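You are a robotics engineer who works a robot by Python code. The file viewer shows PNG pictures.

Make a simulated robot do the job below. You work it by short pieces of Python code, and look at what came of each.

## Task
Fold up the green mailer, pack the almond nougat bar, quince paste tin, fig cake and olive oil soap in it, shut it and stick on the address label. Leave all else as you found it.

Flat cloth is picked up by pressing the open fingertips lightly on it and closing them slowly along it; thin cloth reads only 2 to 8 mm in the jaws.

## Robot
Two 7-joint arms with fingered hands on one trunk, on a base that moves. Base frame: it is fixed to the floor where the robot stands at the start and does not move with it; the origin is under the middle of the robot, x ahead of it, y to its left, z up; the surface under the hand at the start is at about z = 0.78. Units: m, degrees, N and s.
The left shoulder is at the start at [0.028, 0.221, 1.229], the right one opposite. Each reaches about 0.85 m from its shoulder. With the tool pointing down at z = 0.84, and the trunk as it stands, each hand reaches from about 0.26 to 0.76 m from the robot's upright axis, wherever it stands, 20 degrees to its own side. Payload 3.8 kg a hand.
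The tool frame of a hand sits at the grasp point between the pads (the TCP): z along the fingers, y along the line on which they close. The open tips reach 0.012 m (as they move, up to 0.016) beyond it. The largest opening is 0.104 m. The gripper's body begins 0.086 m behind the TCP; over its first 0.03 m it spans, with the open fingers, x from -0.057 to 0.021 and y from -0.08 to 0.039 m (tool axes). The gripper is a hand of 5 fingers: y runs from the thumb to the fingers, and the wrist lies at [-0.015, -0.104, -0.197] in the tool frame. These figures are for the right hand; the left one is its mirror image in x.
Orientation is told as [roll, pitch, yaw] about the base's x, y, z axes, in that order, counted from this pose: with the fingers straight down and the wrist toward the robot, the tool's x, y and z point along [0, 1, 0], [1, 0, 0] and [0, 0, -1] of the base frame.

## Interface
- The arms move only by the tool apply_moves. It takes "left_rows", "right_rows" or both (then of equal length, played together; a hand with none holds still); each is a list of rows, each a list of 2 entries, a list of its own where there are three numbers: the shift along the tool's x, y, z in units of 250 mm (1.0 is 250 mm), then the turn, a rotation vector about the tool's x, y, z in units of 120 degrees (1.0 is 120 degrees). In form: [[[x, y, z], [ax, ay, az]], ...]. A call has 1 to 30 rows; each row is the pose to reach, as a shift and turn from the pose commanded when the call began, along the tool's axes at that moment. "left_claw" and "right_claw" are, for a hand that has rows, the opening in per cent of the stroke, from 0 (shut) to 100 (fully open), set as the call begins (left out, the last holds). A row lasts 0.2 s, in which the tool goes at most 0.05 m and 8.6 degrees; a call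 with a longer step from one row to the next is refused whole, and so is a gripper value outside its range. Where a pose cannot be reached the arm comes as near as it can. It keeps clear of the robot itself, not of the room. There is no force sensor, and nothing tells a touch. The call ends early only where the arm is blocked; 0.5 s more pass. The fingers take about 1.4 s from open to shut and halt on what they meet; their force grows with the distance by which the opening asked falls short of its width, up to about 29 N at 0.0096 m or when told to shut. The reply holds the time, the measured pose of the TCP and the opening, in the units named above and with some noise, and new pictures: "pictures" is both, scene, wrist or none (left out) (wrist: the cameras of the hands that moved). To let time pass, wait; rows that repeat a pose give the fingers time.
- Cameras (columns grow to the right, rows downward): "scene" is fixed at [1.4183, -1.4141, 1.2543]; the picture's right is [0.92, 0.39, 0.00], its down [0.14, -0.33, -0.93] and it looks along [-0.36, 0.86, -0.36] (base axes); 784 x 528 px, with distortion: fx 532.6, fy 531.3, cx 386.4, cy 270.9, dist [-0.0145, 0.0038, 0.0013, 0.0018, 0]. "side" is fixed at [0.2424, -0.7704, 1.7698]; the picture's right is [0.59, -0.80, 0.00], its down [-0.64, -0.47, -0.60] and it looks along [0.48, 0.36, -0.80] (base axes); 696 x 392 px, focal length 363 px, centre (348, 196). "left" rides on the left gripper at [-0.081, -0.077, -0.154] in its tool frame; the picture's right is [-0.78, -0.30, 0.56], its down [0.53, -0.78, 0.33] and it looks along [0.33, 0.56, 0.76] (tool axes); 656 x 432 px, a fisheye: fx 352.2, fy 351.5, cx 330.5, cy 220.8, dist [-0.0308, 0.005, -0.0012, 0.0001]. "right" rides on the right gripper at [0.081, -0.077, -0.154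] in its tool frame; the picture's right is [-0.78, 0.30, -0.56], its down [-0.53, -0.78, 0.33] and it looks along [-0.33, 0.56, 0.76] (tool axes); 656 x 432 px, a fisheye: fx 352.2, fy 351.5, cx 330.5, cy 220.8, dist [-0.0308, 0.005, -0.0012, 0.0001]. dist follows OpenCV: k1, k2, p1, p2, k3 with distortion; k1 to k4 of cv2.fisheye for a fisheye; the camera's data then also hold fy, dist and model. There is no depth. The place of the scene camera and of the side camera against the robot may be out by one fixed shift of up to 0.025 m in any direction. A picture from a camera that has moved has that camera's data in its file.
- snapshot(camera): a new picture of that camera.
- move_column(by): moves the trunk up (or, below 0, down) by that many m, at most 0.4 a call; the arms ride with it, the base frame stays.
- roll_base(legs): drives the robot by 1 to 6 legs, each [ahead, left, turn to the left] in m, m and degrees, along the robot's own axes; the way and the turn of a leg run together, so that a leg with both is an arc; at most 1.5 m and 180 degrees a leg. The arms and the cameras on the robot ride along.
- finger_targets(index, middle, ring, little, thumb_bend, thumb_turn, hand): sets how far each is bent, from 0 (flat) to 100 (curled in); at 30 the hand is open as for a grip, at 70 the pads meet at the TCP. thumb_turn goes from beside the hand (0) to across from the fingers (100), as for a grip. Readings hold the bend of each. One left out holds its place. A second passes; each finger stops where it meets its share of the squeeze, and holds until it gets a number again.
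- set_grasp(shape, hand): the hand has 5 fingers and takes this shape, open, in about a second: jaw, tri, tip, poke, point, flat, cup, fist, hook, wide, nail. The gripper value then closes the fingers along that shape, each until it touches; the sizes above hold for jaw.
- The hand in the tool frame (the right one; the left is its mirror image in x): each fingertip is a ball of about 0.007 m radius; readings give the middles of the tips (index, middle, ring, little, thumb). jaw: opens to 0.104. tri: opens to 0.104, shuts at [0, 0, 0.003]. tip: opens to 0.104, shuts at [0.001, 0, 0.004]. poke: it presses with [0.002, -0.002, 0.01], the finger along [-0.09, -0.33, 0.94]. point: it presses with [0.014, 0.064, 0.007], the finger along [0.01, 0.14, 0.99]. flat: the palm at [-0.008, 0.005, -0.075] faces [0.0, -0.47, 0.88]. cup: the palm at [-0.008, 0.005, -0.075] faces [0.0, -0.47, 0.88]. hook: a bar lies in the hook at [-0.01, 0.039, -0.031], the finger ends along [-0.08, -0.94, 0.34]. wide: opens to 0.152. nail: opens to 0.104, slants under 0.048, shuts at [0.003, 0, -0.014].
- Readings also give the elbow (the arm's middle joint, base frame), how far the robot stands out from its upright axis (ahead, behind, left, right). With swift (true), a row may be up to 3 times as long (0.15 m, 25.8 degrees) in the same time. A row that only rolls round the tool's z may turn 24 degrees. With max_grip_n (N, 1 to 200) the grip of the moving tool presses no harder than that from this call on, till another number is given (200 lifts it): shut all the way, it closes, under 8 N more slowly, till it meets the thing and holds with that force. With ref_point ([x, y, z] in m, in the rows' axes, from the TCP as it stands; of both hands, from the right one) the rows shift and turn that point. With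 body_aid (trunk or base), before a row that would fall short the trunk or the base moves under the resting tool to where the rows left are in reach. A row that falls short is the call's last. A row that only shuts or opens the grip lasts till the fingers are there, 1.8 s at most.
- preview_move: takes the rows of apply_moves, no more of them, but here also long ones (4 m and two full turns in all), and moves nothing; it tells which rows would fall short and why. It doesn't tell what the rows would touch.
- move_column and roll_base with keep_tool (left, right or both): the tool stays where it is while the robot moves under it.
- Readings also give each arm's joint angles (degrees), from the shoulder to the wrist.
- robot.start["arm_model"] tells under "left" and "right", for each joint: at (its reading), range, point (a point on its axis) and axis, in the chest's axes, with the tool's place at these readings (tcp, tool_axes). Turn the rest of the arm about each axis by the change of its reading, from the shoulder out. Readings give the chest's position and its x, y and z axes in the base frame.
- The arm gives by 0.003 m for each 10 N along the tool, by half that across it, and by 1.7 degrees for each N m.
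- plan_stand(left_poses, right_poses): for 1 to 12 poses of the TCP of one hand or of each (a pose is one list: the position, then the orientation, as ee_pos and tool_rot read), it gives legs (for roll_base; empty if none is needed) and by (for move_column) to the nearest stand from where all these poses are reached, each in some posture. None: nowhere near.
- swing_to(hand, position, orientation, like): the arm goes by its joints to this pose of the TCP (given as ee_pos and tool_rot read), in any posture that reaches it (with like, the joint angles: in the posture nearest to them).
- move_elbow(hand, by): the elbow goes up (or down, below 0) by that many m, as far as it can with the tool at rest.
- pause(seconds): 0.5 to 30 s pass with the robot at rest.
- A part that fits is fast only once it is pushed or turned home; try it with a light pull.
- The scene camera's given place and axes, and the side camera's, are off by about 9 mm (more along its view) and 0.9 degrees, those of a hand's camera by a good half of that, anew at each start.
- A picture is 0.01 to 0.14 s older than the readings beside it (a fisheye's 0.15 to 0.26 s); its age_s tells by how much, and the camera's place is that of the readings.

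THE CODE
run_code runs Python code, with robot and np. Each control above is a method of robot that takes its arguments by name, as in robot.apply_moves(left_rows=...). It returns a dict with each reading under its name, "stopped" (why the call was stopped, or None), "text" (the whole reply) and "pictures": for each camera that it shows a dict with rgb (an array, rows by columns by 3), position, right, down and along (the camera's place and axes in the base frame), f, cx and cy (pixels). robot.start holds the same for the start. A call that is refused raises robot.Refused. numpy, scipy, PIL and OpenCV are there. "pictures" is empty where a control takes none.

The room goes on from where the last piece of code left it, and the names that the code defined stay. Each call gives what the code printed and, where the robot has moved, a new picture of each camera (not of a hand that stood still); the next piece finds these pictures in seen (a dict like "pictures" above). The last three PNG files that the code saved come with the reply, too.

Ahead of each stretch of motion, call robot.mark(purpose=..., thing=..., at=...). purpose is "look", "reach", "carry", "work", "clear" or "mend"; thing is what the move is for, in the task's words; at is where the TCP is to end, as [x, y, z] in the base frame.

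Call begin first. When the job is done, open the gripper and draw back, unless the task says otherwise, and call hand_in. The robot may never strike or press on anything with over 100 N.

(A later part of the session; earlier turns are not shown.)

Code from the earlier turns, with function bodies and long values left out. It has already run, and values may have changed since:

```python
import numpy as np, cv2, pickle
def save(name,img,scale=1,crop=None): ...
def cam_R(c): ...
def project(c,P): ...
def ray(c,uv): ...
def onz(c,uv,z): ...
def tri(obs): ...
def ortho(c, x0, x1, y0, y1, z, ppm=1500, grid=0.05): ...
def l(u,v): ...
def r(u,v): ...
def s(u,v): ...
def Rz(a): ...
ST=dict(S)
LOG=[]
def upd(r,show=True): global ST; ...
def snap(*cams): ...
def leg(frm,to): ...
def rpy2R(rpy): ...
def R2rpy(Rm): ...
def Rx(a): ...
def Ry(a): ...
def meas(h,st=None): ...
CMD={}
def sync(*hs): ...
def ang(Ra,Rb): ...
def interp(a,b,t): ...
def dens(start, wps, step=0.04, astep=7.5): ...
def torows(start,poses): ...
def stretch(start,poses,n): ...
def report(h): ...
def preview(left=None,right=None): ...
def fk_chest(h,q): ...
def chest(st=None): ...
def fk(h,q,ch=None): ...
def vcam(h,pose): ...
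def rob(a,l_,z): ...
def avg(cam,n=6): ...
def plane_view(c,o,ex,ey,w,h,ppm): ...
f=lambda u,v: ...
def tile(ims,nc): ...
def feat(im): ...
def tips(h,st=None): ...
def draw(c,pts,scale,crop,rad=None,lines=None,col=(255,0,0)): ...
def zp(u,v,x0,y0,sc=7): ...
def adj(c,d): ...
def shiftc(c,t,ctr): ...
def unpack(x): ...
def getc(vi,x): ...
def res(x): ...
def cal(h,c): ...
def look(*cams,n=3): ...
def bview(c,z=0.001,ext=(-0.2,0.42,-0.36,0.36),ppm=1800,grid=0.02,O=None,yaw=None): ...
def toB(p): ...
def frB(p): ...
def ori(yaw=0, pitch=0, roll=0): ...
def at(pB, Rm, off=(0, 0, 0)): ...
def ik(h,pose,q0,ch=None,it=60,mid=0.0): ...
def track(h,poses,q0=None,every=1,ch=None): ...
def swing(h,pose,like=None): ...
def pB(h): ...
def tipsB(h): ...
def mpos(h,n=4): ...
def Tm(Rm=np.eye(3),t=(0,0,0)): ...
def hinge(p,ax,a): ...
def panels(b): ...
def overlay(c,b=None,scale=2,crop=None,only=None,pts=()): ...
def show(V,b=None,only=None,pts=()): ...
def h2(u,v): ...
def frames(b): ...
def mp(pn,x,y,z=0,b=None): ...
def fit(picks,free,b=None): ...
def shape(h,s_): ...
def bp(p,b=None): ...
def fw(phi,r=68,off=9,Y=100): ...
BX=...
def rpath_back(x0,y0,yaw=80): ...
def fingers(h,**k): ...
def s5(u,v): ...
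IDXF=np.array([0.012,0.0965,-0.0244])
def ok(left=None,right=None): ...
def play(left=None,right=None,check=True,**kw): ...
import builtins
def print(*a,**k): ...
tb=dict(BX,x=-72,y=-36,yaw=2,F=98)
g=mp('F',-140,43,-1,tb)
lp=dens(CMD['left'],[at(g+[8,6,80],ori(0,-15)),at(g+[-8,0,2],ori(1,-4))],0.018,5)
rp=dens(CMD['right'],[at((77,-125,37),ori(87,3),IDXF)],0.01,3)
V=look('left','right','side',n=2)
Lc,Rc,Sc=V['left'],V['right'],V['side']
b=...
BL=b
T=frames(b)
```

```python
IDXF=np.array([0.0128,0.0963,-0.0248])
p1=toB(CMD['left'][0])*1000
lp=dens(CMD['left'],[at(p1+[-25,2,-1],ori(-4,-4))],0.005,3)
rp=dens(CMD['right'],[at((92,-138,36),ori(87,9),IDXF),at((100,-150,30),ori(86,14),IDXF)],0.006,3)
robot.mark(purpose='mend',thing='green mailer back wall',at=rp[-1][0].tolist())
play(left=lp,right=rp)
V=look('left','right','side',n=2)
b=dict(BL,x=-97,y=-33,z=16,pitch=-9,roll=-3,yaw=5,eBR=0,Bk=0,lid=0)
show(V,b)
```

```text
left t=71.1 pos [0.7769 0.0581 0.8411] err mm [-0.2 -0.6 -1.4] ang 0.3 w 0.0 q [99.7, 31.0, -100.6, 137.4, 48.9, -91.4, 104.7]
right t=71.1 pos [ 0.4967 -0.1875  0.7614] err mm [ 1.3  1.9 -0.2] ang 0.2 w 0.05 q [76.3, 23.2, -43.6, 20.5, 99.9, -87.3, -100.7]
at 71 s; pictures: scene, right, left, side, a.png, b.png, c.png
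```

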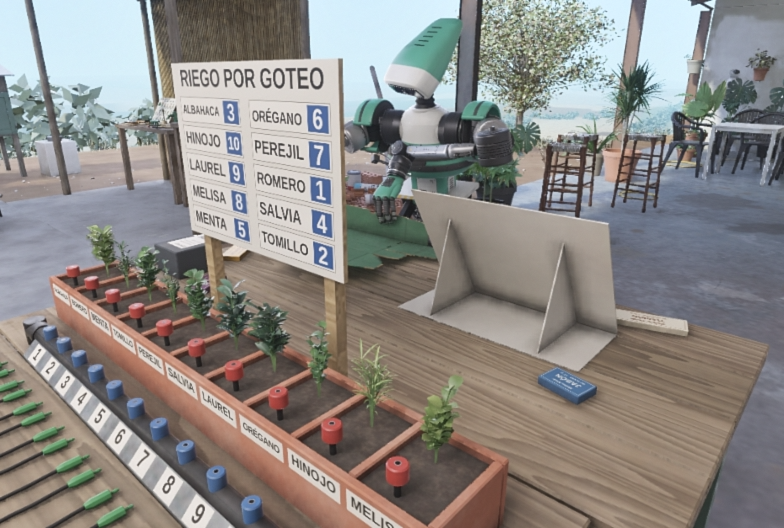

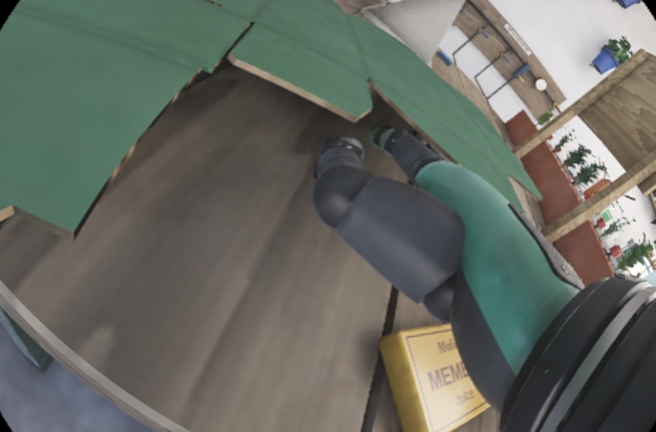

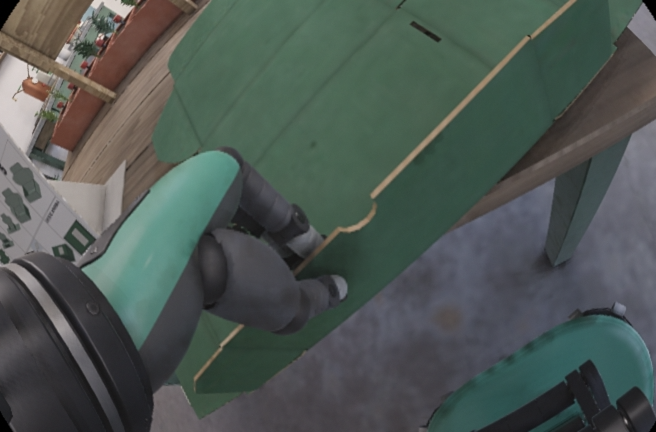

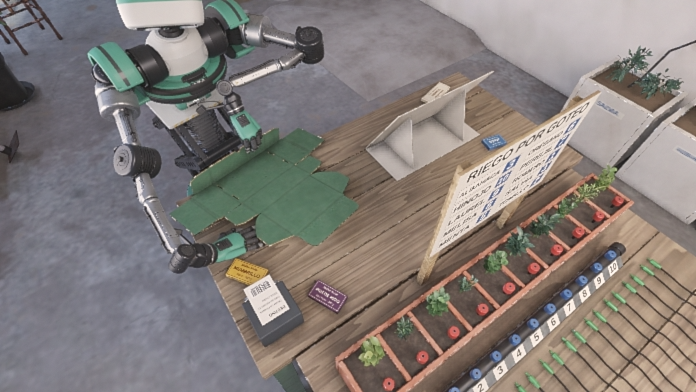

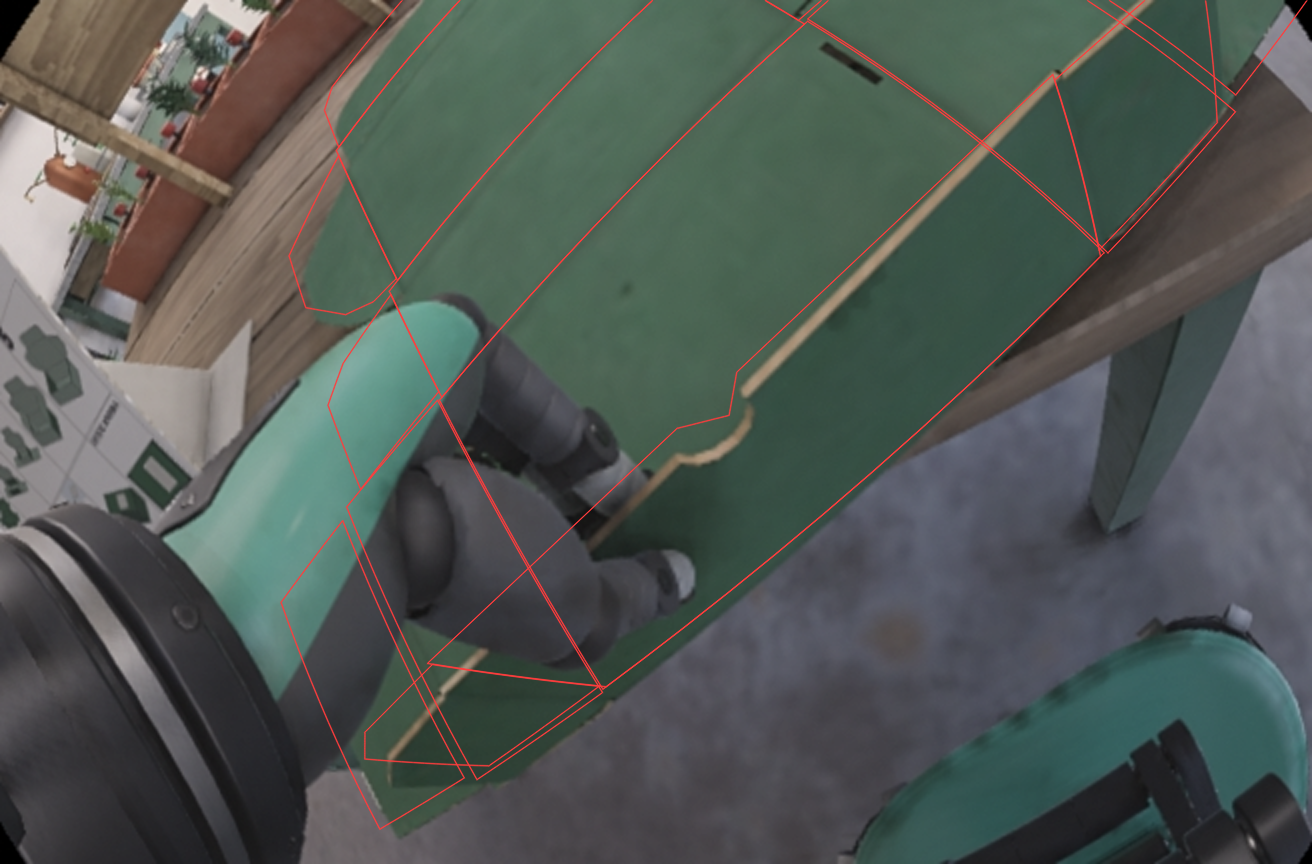

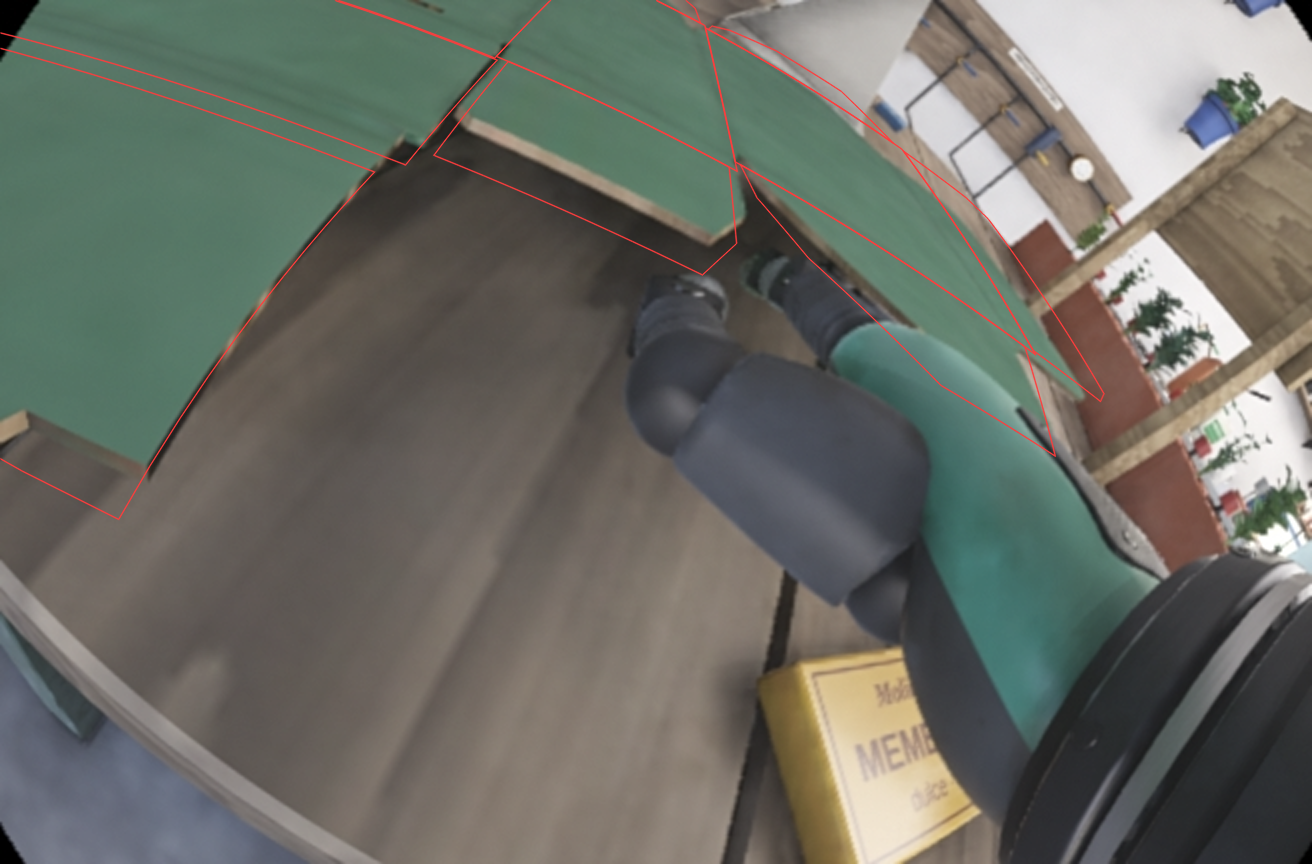

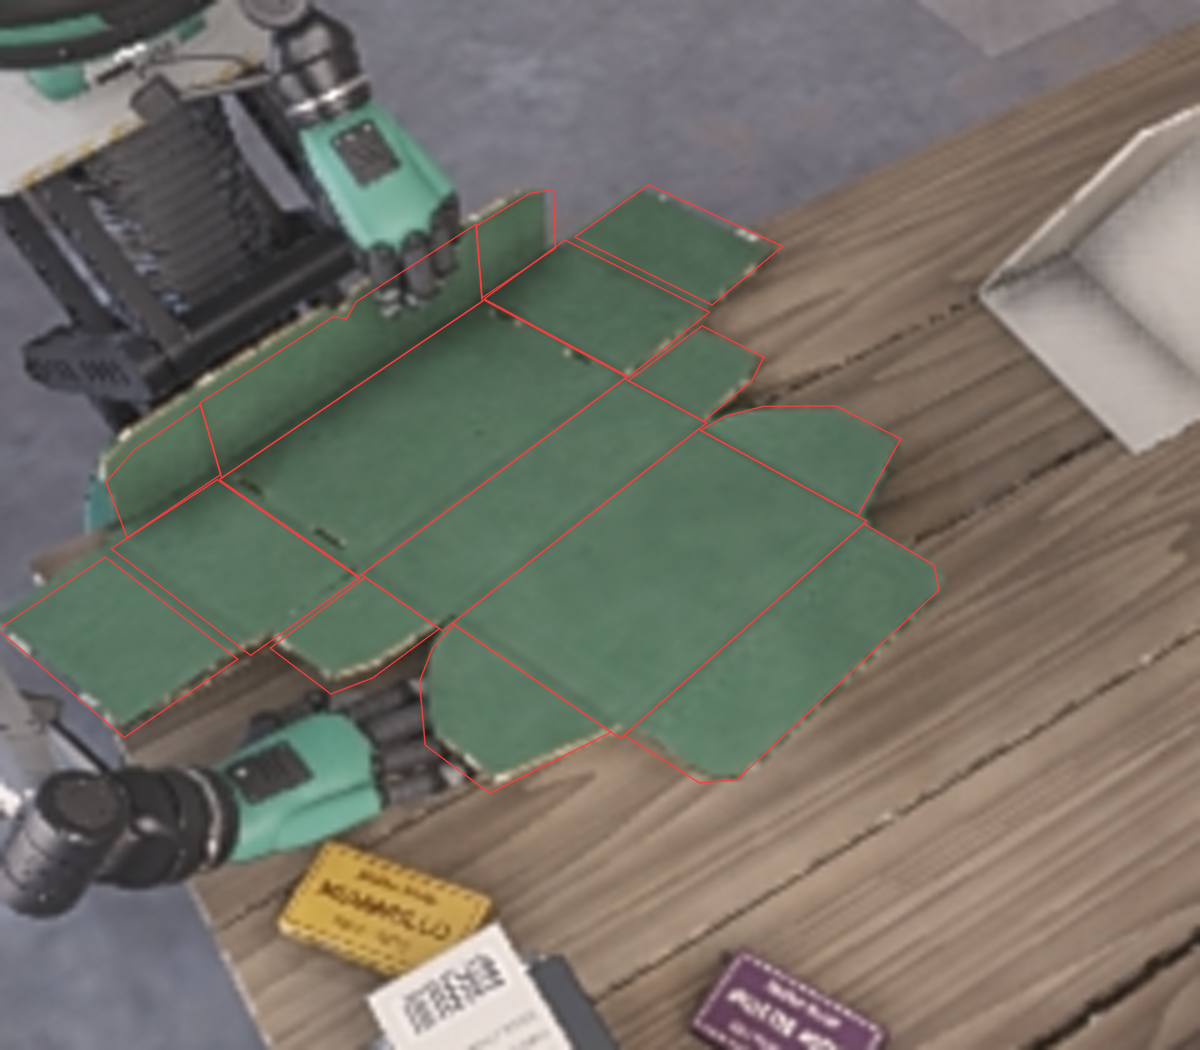

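```python
BX.update(x=-98,y=-34,yaw=5.5,F=100)
MIDW=np.array([0.0112,0.083,-0.013])
robot.mark(purpose='clear',thing='green mailer front wall',at=at(bp((8,-45,50)),ori(3,-12),MIDW)[0].tolist())
shape('left','wide')
lp=dens(CMD['left'],[at(bp((8,10,68)),ori(0,-10),MIDW),at(bp((8,-45,45)),ori(3,-13),MIDW)],0.02,5)
robot.mark(purpose='reach',thing='green mailer',at=at(bp((8,-45,4)),ori(3,-12),MIDW)[0].tolist())
play(left=lp)
print(ST['left_bend'],tipsB('left'))
V=look('left','right','side',n=2)
b=dict(b,x=-98,y=-34,yaw=5.5,roll=-4,F=100,eBR=8)
show(V,b)
```

```text
wide [17.0, 18.0, 15.0, 10.0, 0.0, 100.0] [[-0.0055, 0.079, -0.0112], [0.011, 0.0796, -0.0098], [0.0285, 0.0794, -0.0138], [0.0485, 0.071, -0.0301], [0.0, -0.0805, -0.0124]]
left t=74.0 pos [0.6766 0.0624 0.8287] err mm [-0.1 -1.1 -1.3] ang 0.4 w 0.1521 q [95.0, 10.1, -95.1, 113.9, 59.2, -93.6, 107.0]
[14.0, 16.0, 13.0, 0.0, 0.0, 100.0] [[ -84.3  -95.6   44.7]
 [ -84.5  -78.9   43.8]
 [ -83.8  -62.6   47.4]
 [ -85.5  -44.    68.4]
 [-245.   -97.2   84.1]]
at 74 s; pictures: scene, left, side, a.png, b.png, c.png
```

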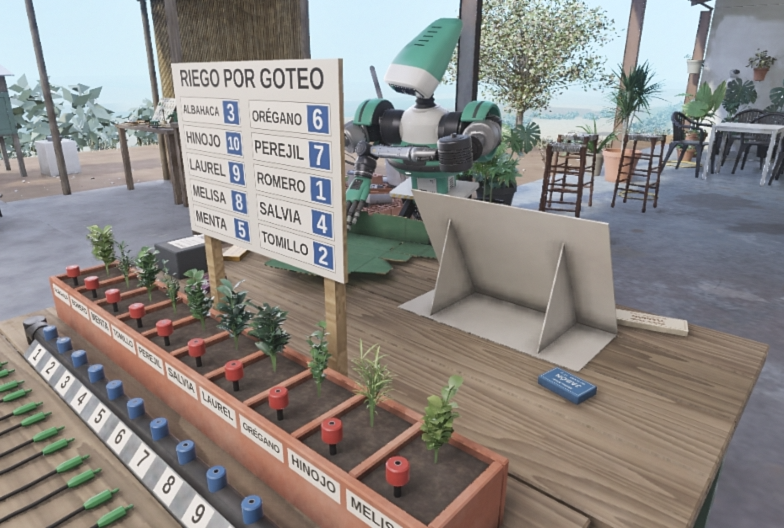

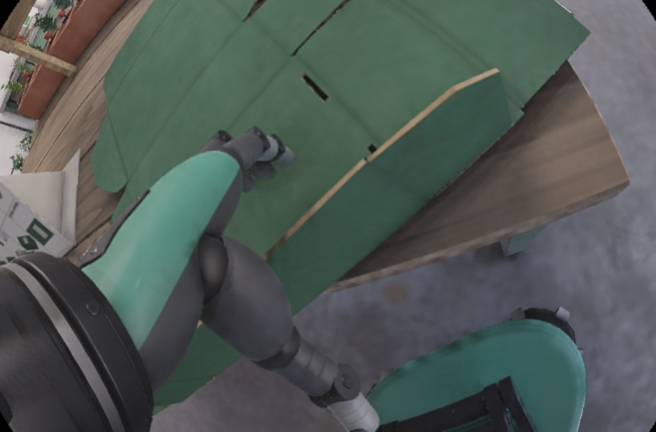

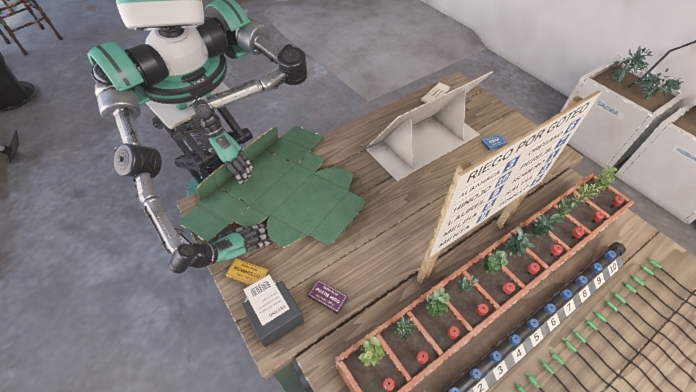

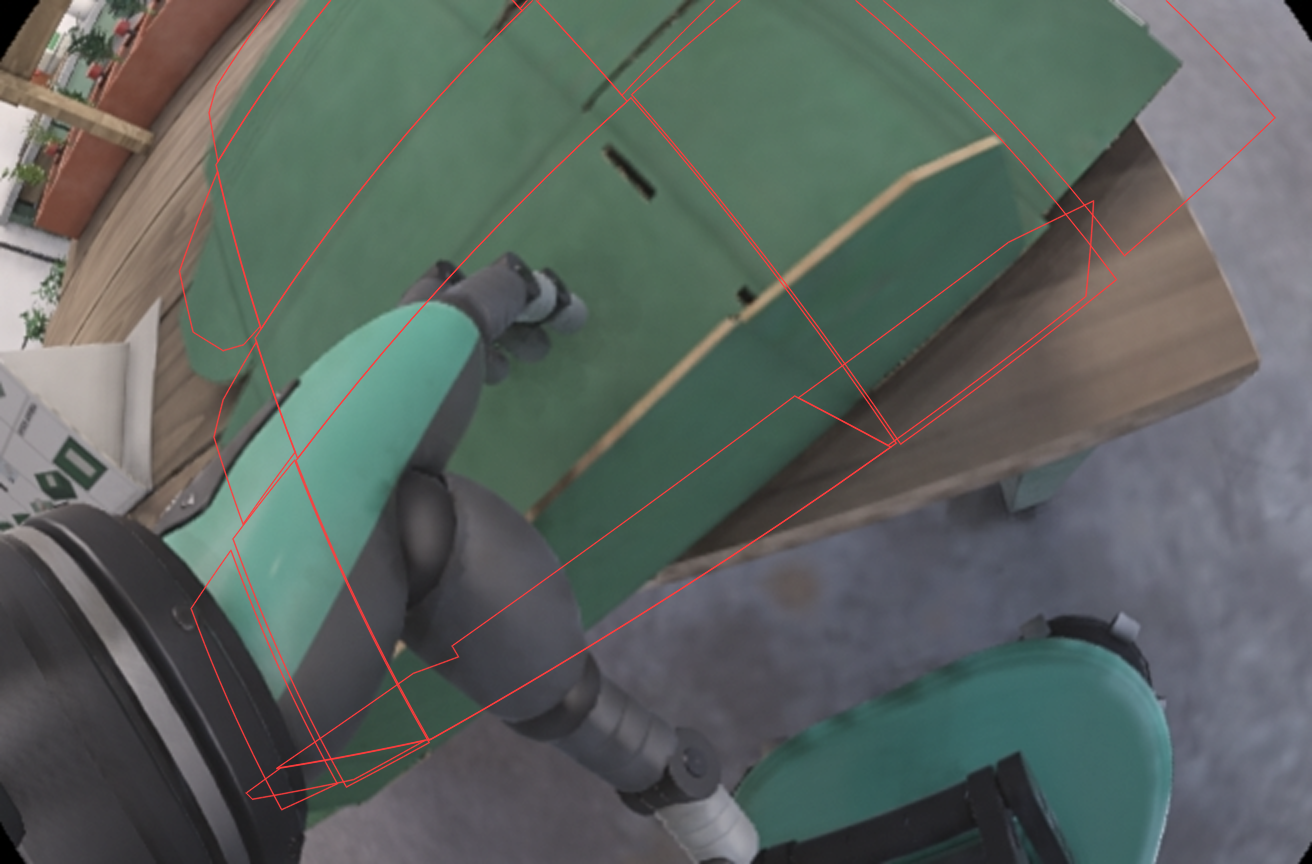

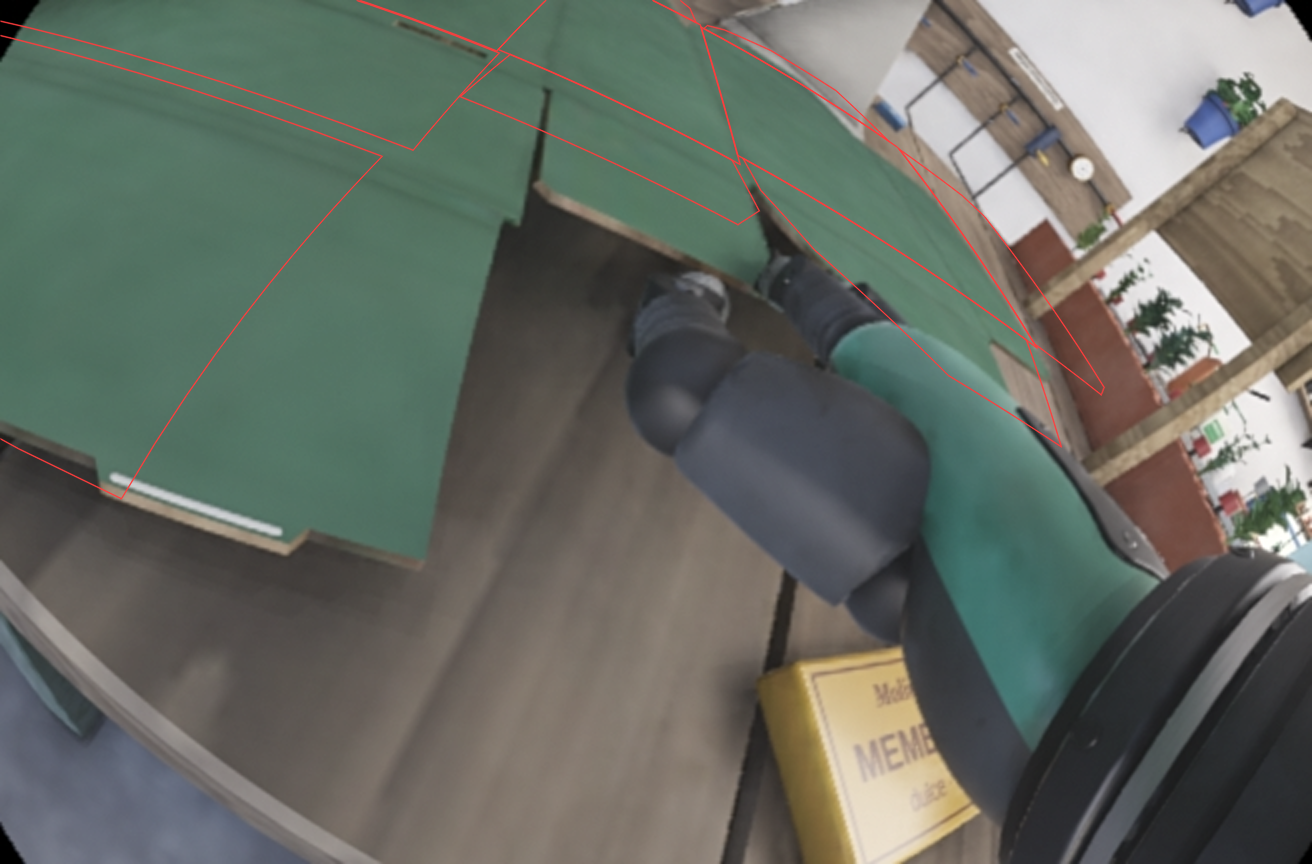

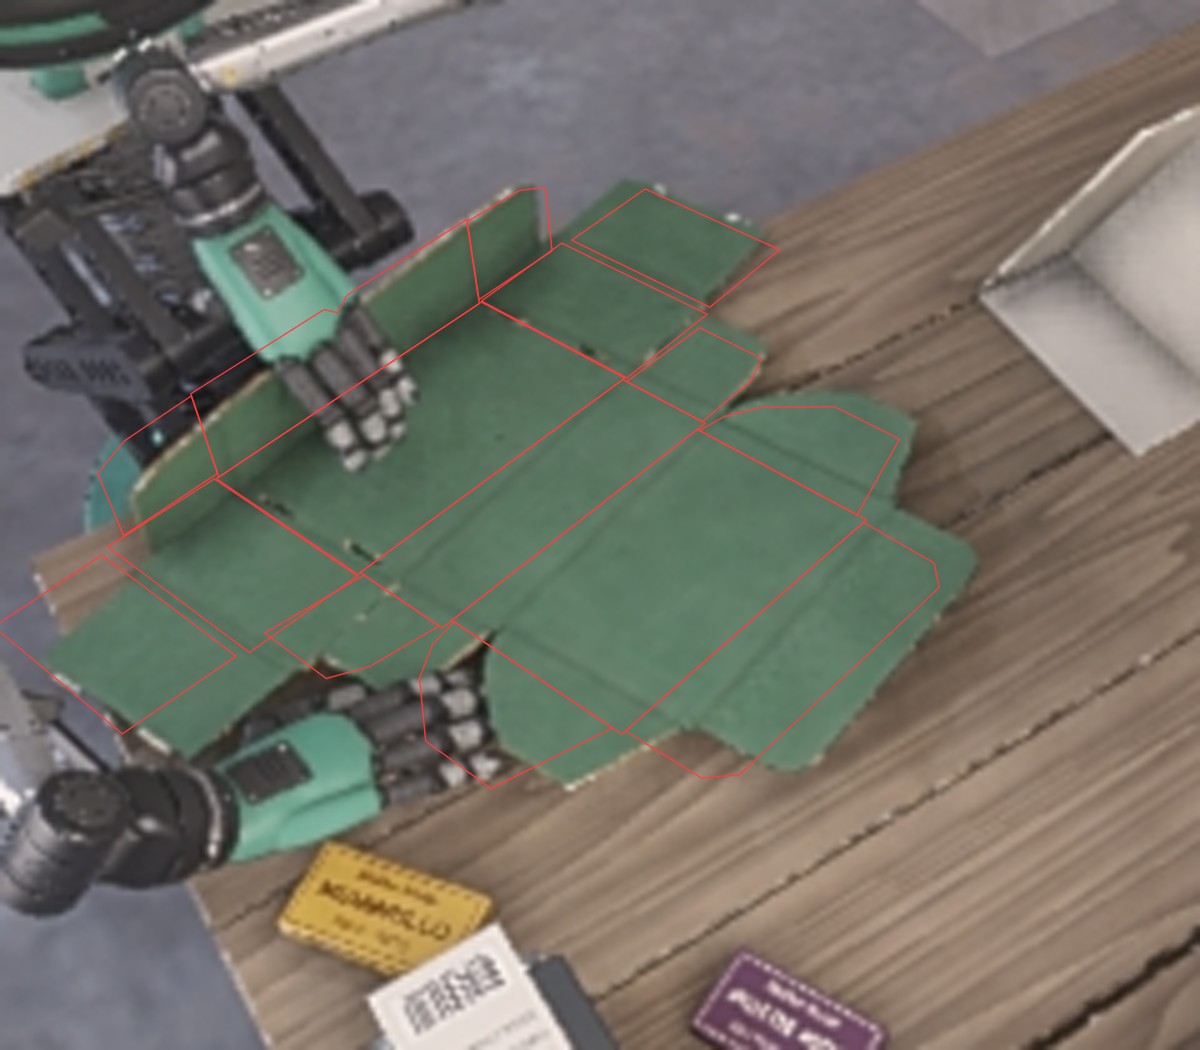

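```python
Lc,Rc,Sc=V['left'],V['right'],V['side']
b=fit([(Lc,h2(629,172),'base',(42.5,-118)),(Lc,h2(585,109),'base',(81,-122)),(Lc,h2(488,37),'lid',(163,-113)),(Lc,h2(735,320),'F',(-161,-120)),(Lc,h2(1182,63),'iR',(-74,-296)),(Lc,h2(251,378),'lid',(163,113)),
 (Rc,h2(442,39),'base',(42.5,-118)),(Rc,h2(548,89),'base',(81,-122)),(Rc,h2(754,184),'lid',(163,-113)),(Rc,h2(539,180),'eBR',(83,-194)),(Rc,h2(424,560),'iR',(74,-296)),(Rc,h2(519,221),'sR',(80,-208)),
 (Sc,s5(728,410),'lid',(163,113)),(Sc,s5(690,727),'lid',(317,-110)),(Sc,s5(897,508),'lid',(317,110)),(Sc,s5(628,180),'iL',(-74,296)),(Sc,s5(790,770),'tuck',(389,-102)),(Sc,s5(975,555),'tuck',(389,102)),(Sc,s5(568,788),'dR',(284,-186)),(Sc,s5(915,422),'dL',(284,186))],
 ['x','y','z','yaw','pitch','roll','F','Bk','lid','sL','sR','eBR','dR'],dict(b,yaw=12))
BL=b
T=frames(b)
print('right tips in lid frame',np.round([(np.linalg.inv(T['lid'])@np.array([*p,1]))[:3] for p in tipsB('right')]))
print('left tips in base frame',np.round([(np.linalg.inv(T['base'])@np.array([*p,1]))[:3] for p in tipsB('left')]))
for n_,xy in(('base',(-79,-122)),('base',(-79,122)),('base',(79,-122)),('base',(79,122)),('iR',(74,-296)),('iR',(-74,-296)),('iL',(74,296)),('iL',(-74,296)),('tuck',(394,92)),('dL',(284,186))): print(n_,xy,mp(n_,*xy,b=b).round())
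save('a.png',Rc['rgb'],8,(320,80,480,190))
save('b.png',Sc['rgb'],12,(220,200,300,260))
```

```text
{'x': -91.8, 'y': -23.3, 'z': 13.4, 'yaw': 10.5, 'pitch': -6.1, 'roll': -2.8, 'F': 100.4, 'Bk': 0.6, 'lid': -2.4, 'sL': -1.1, 'sR': 0.4, 'eBR': 3.3, 'dR': 2.4} res [ 1.3 -1.4  1.   0.5 -0.2  2.1 -0.4  0.3  4.1  0.6 -0.1 -8.3  0.8  0.4 -0.1 -0.2 -1.6 -2.1  1.3  0.5  0.4  0.5 -0.6 -1.4 -1.7  0.7  0.8  0.1  0.1 -0.9  0.5
 -0.1  1.4  0.6  1.3  0.1  0.4 -0.1  0.9 -0.9]
right tips in lid frame [[ 165. -158.  -10.]
 [ 190. -151.  -10.]
 [ 209. -166.  -14.]
 [ 223. -195.   -8.]
 [ 127. -210.   -1.]]
left tips in base frame [[  -2.  -74.   28.]
 [   0.  -57.   28.]
 [   4.  -42.   32.]
 [   8.  -24.   53.]
 [-156.  -49.   85.]]
base (-79, -122) [-147. -158.   11.]
base (-79, 122) [-191.   82.   -1.]
base (79, -122) [   7. -129.   28.]
base (79, 122) [-36. 111.  16.]
iR (74, -296) [  33. -301.   37.]
iR (-74, -296) [-112. -328.   21.]
iL (74, 296) [-71. 281.   4.]
iL (-74, 296) [-216.  254.  -12.]
tuck (394, 92) [278. 138.  44.]
dL (284, 186) [153. 211.  32.]
at 74 s; pictures: a.png, b.png
```

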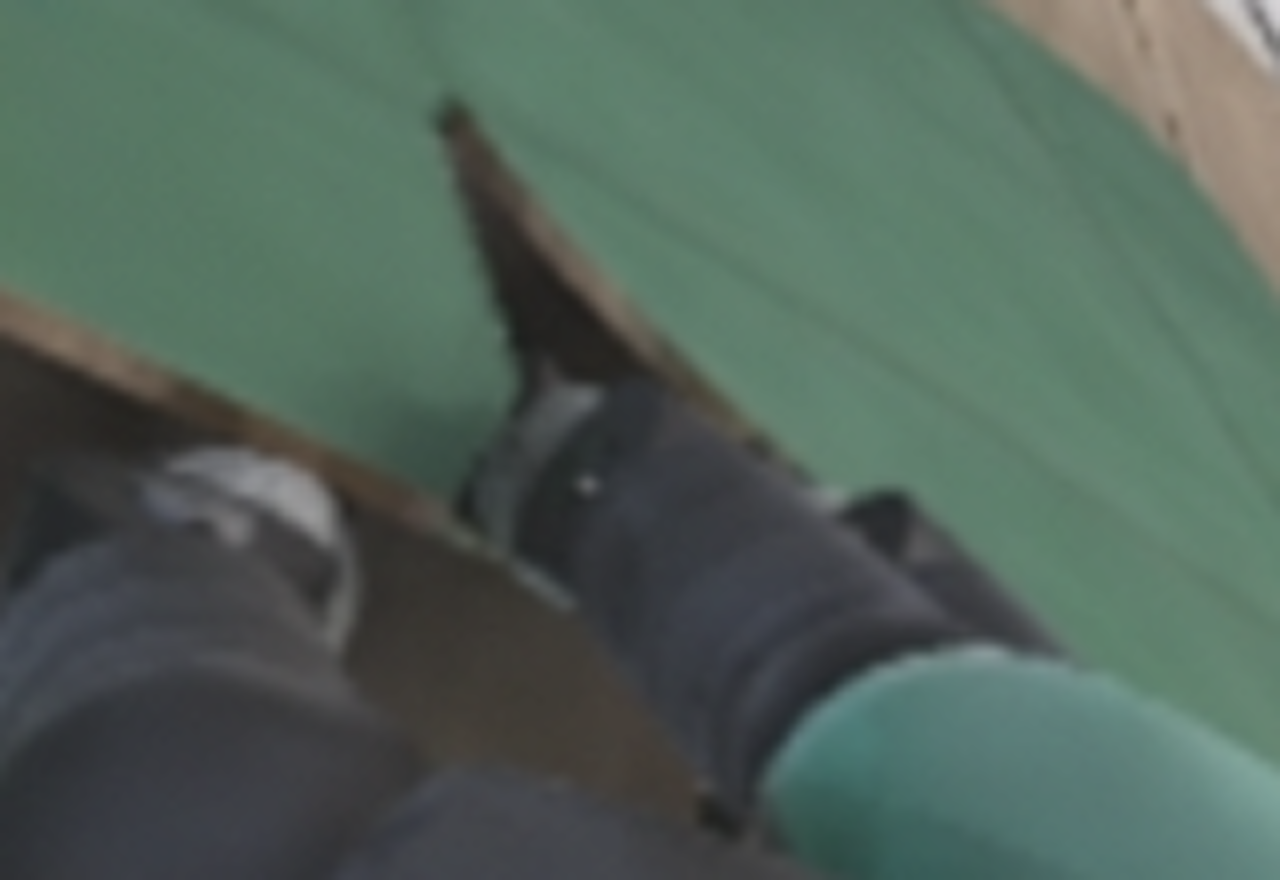

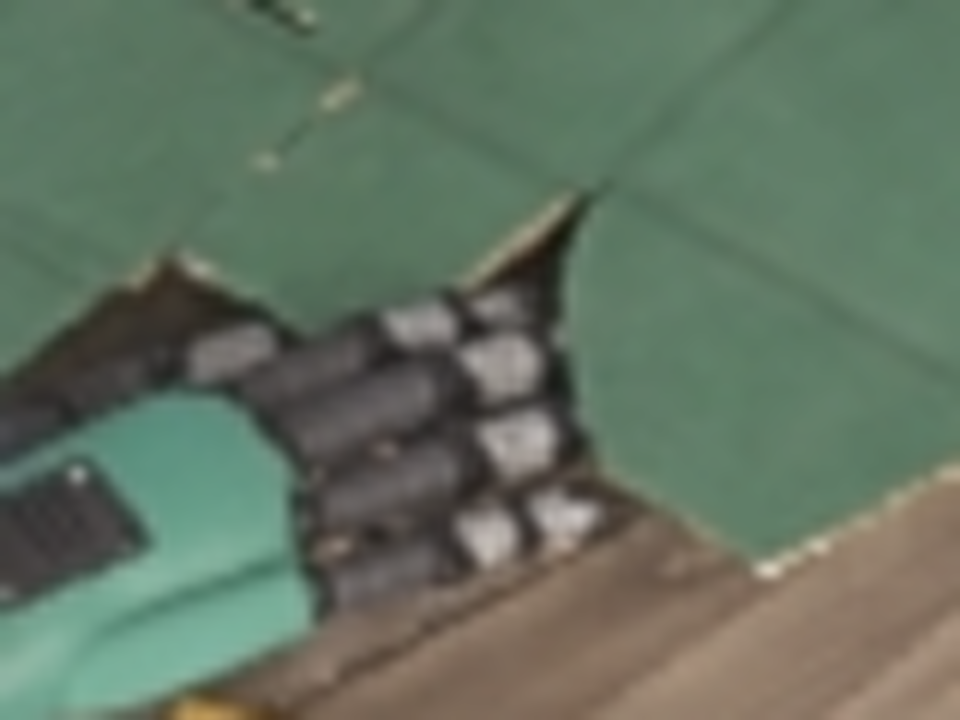

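```python
BX.update(x=-92,y=-23,yaw=10.5,F=100)
Rl_=ori(8,-13)
lp=dens(CMD['left'],[at(bp((8,-48,30)),Rl_,MIDW),at(bp((9,-48,12)),Rl_,MIDW)],0.006,2.5)+dens(at(bp((9,-48,12)),Rl_,MIDW),[at(bp((9,-48,2)),Rl_,MIDW)],0.0035)
play(left=lp)
print(ST['left_bend'],tipsB('left'))
fingers('right',index=12)
V=look('left','right','side',n=2)
b=dict(BX,Bk=14,dR=6)
show(V,b)
```

```text
left t=77.0 pos [0.6759 0.0494 0.7922] err mm [-1.3 -0.9  5.2] ang 2.2 w 0.1521 q [92.4, 8.8, -99.7, 110.3, 53.8, -92.5, 112.4]
[14.0, 16.0, 13.0, 0.0, 0.0, 100.0] [[ -71.4  -86.3   11.7]
 [ -74.   -68.1   12.5]
 [ -74.2  -53.5   14.5]
 [ -78.6  -35.3   35.5]
 [-232.6 -103.8   44.3]]
[11.0, 0.0, 0.0, 0.0, 99.0, 6.0] [[0.0093, 0.0842, -0.011], [-0.0116, 0.1085, -0.021], [-0.0333, 0.0968, -0.0236], [-0.0526, 0.0768, -0.0377], [0.0383, 0.041, -0.0471]]
at 78 s; pictures: scene, left, side, a.png, b.png, c.png
```

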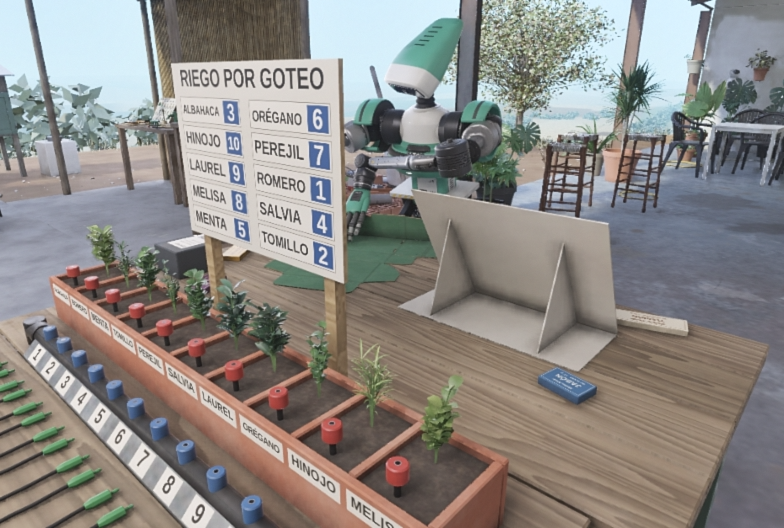

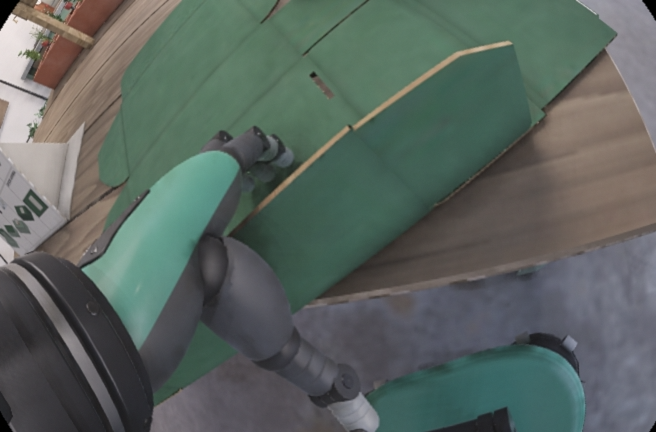

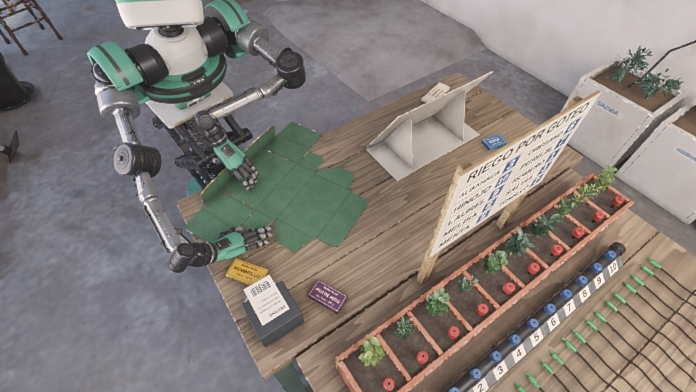

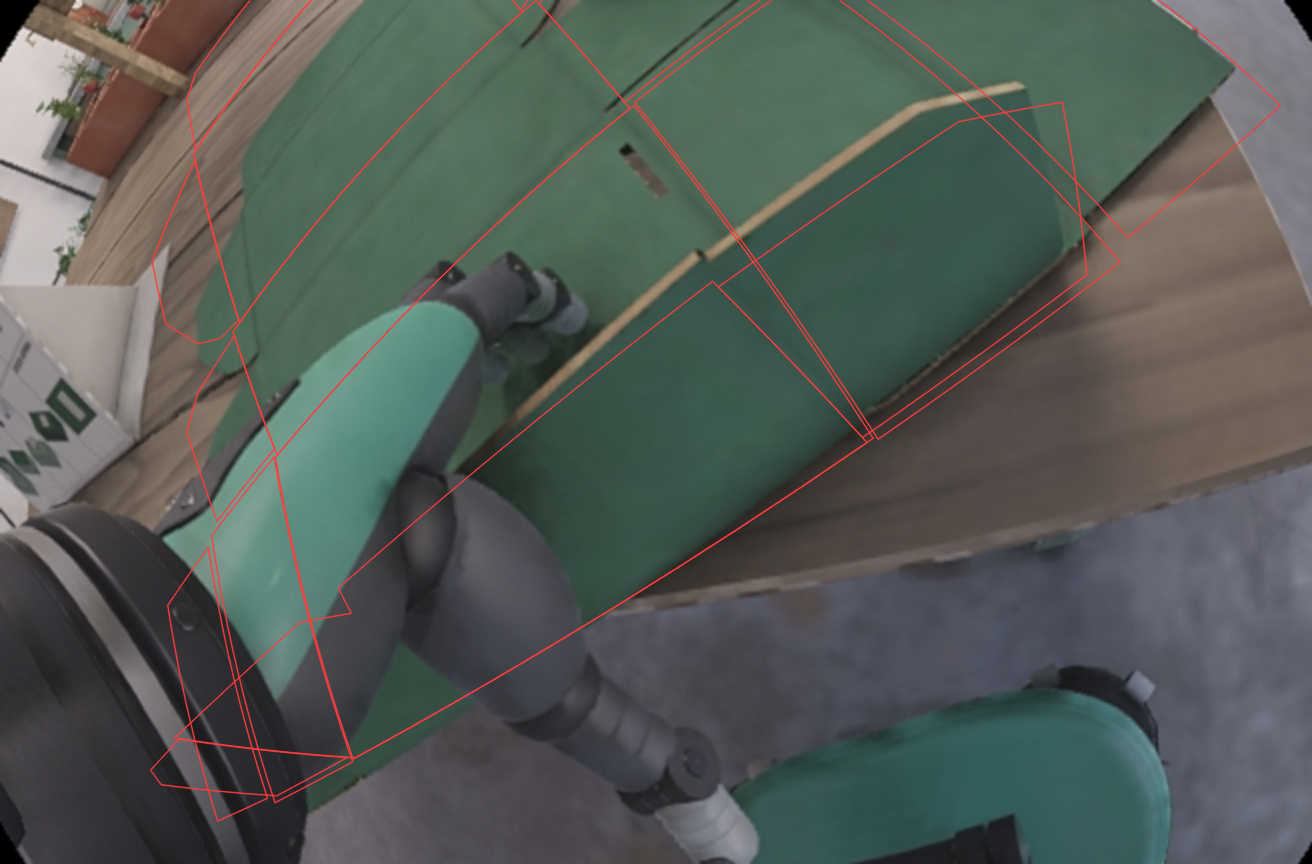

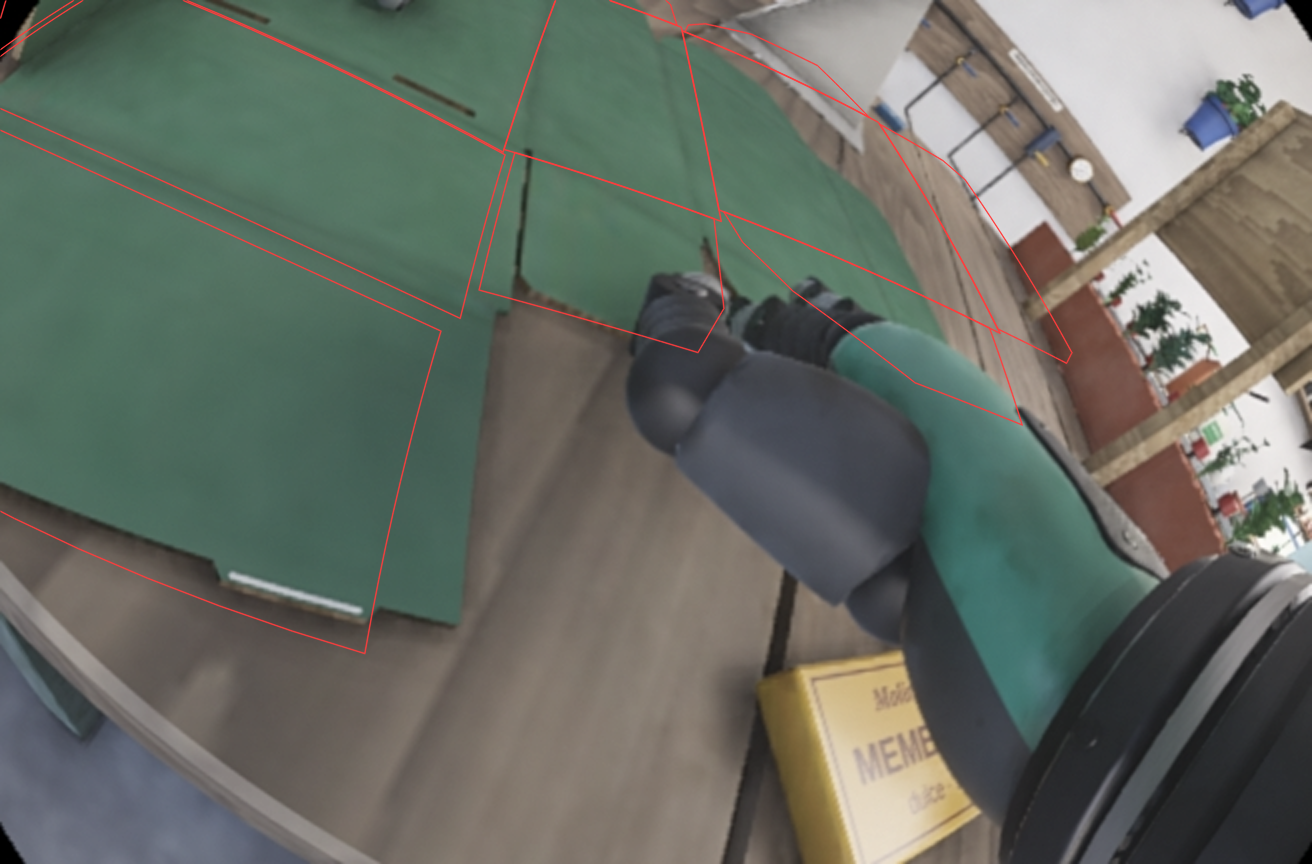

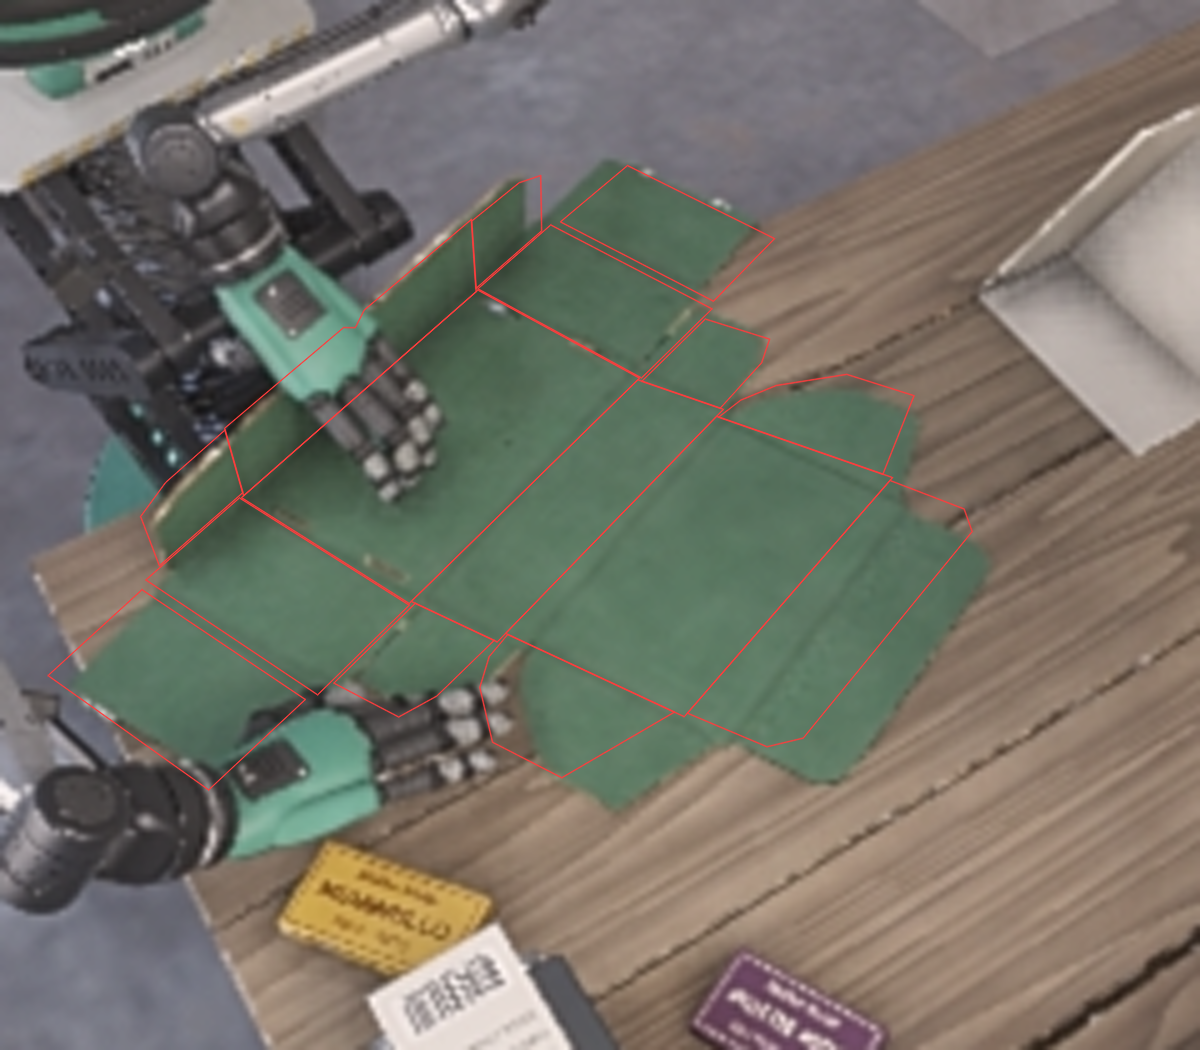

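```python
Lc,Rc,Sc=V['left'],V['right'],V['side']
BX=fit([(Lc,h2(644,171),'base',(42.5,-118)),(Lc,h2(608,110),'base',(81,-122)),(Lc,h2(523,46),'lid',(163,-113)),(Lc,h2(700,255),'F',(-161,-120)),(Lc,h2(1234,68),'iR',(-74,-296)),(Rc,h2(434,95),'base',(42.5,-118)),(Rc,h2(528,151),'base',(81,-122)),(Rc,h2(460,624),'iR',(74,-296)),(Sc,s5(612,810),'dR',(284,-186)),(Sc,s5(610,160),'iL',(-74,296))],['x','y','yaw','F'],dict(BX,Bk=0,dR=0))
# side views of the right hand from earlier left-camera pictures
idx=[i for i,(c,p,st) in enumerate(LOG) if c=='left']
for i in idx: 
    pass
times=sorted(set(LOG[i][2]['time_s'] for i in idx)); print(times)
def toolview(t,x=0.006):
    c,p,st=[LOG[i] for i in idx if LOG[i][2]['time_s']==t][0]
    c=cal('left',p); P_,Rm=meas('right',st)
    im=plane_view(c,P_+Rm@np.array([x,0.12,0.02]),-Rm[:,1],-Rm[:,2],0.29,0.28,2500).copy()
    for y in np.arange(-160,121,20):
        u=int((120-y)*2.5); cv2.line(im,(u,0),(u,700),(255,255,0) if y==0 else (200,200,200),1); cv2.putText(im,str(y),(u+1,12),0,0.35,(255,0,0),1)
    for z in np.arange(-260,21,20):
        v=int((z+260)*2.5); cv2.line(im,(0,v),(725,v),(255,255,0) if z==0 else (200,200,200),1); cv2.putText(im,str(z),(1,v-2),0,0.35,(255,0,0),1)
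    return im
save('a.png',tile([toolview(t) for t in times if 17<t<22],2))
```

```text
{'x': -94.5, 'y': -19.4, 'yaw': 14.3, 'F': 101.1} res [-0.2 -2.  -0.8 -0.1 -1.3  0.7 -1.2  0.7  3.1 -0.6 -0.3  1.5 -1.1 -0.6 -0.   3.3  1.6  0.1 -0.9 -0.8]
[0.0, 3.5, 7.1, 9.4, 17.8, 21.0, 22.8, 26.9, 44.9, 53.1, 56.5, 64.1, 68.6, 71.1, 74.0, 78.5]
at 78 s; pictures: a.png
```

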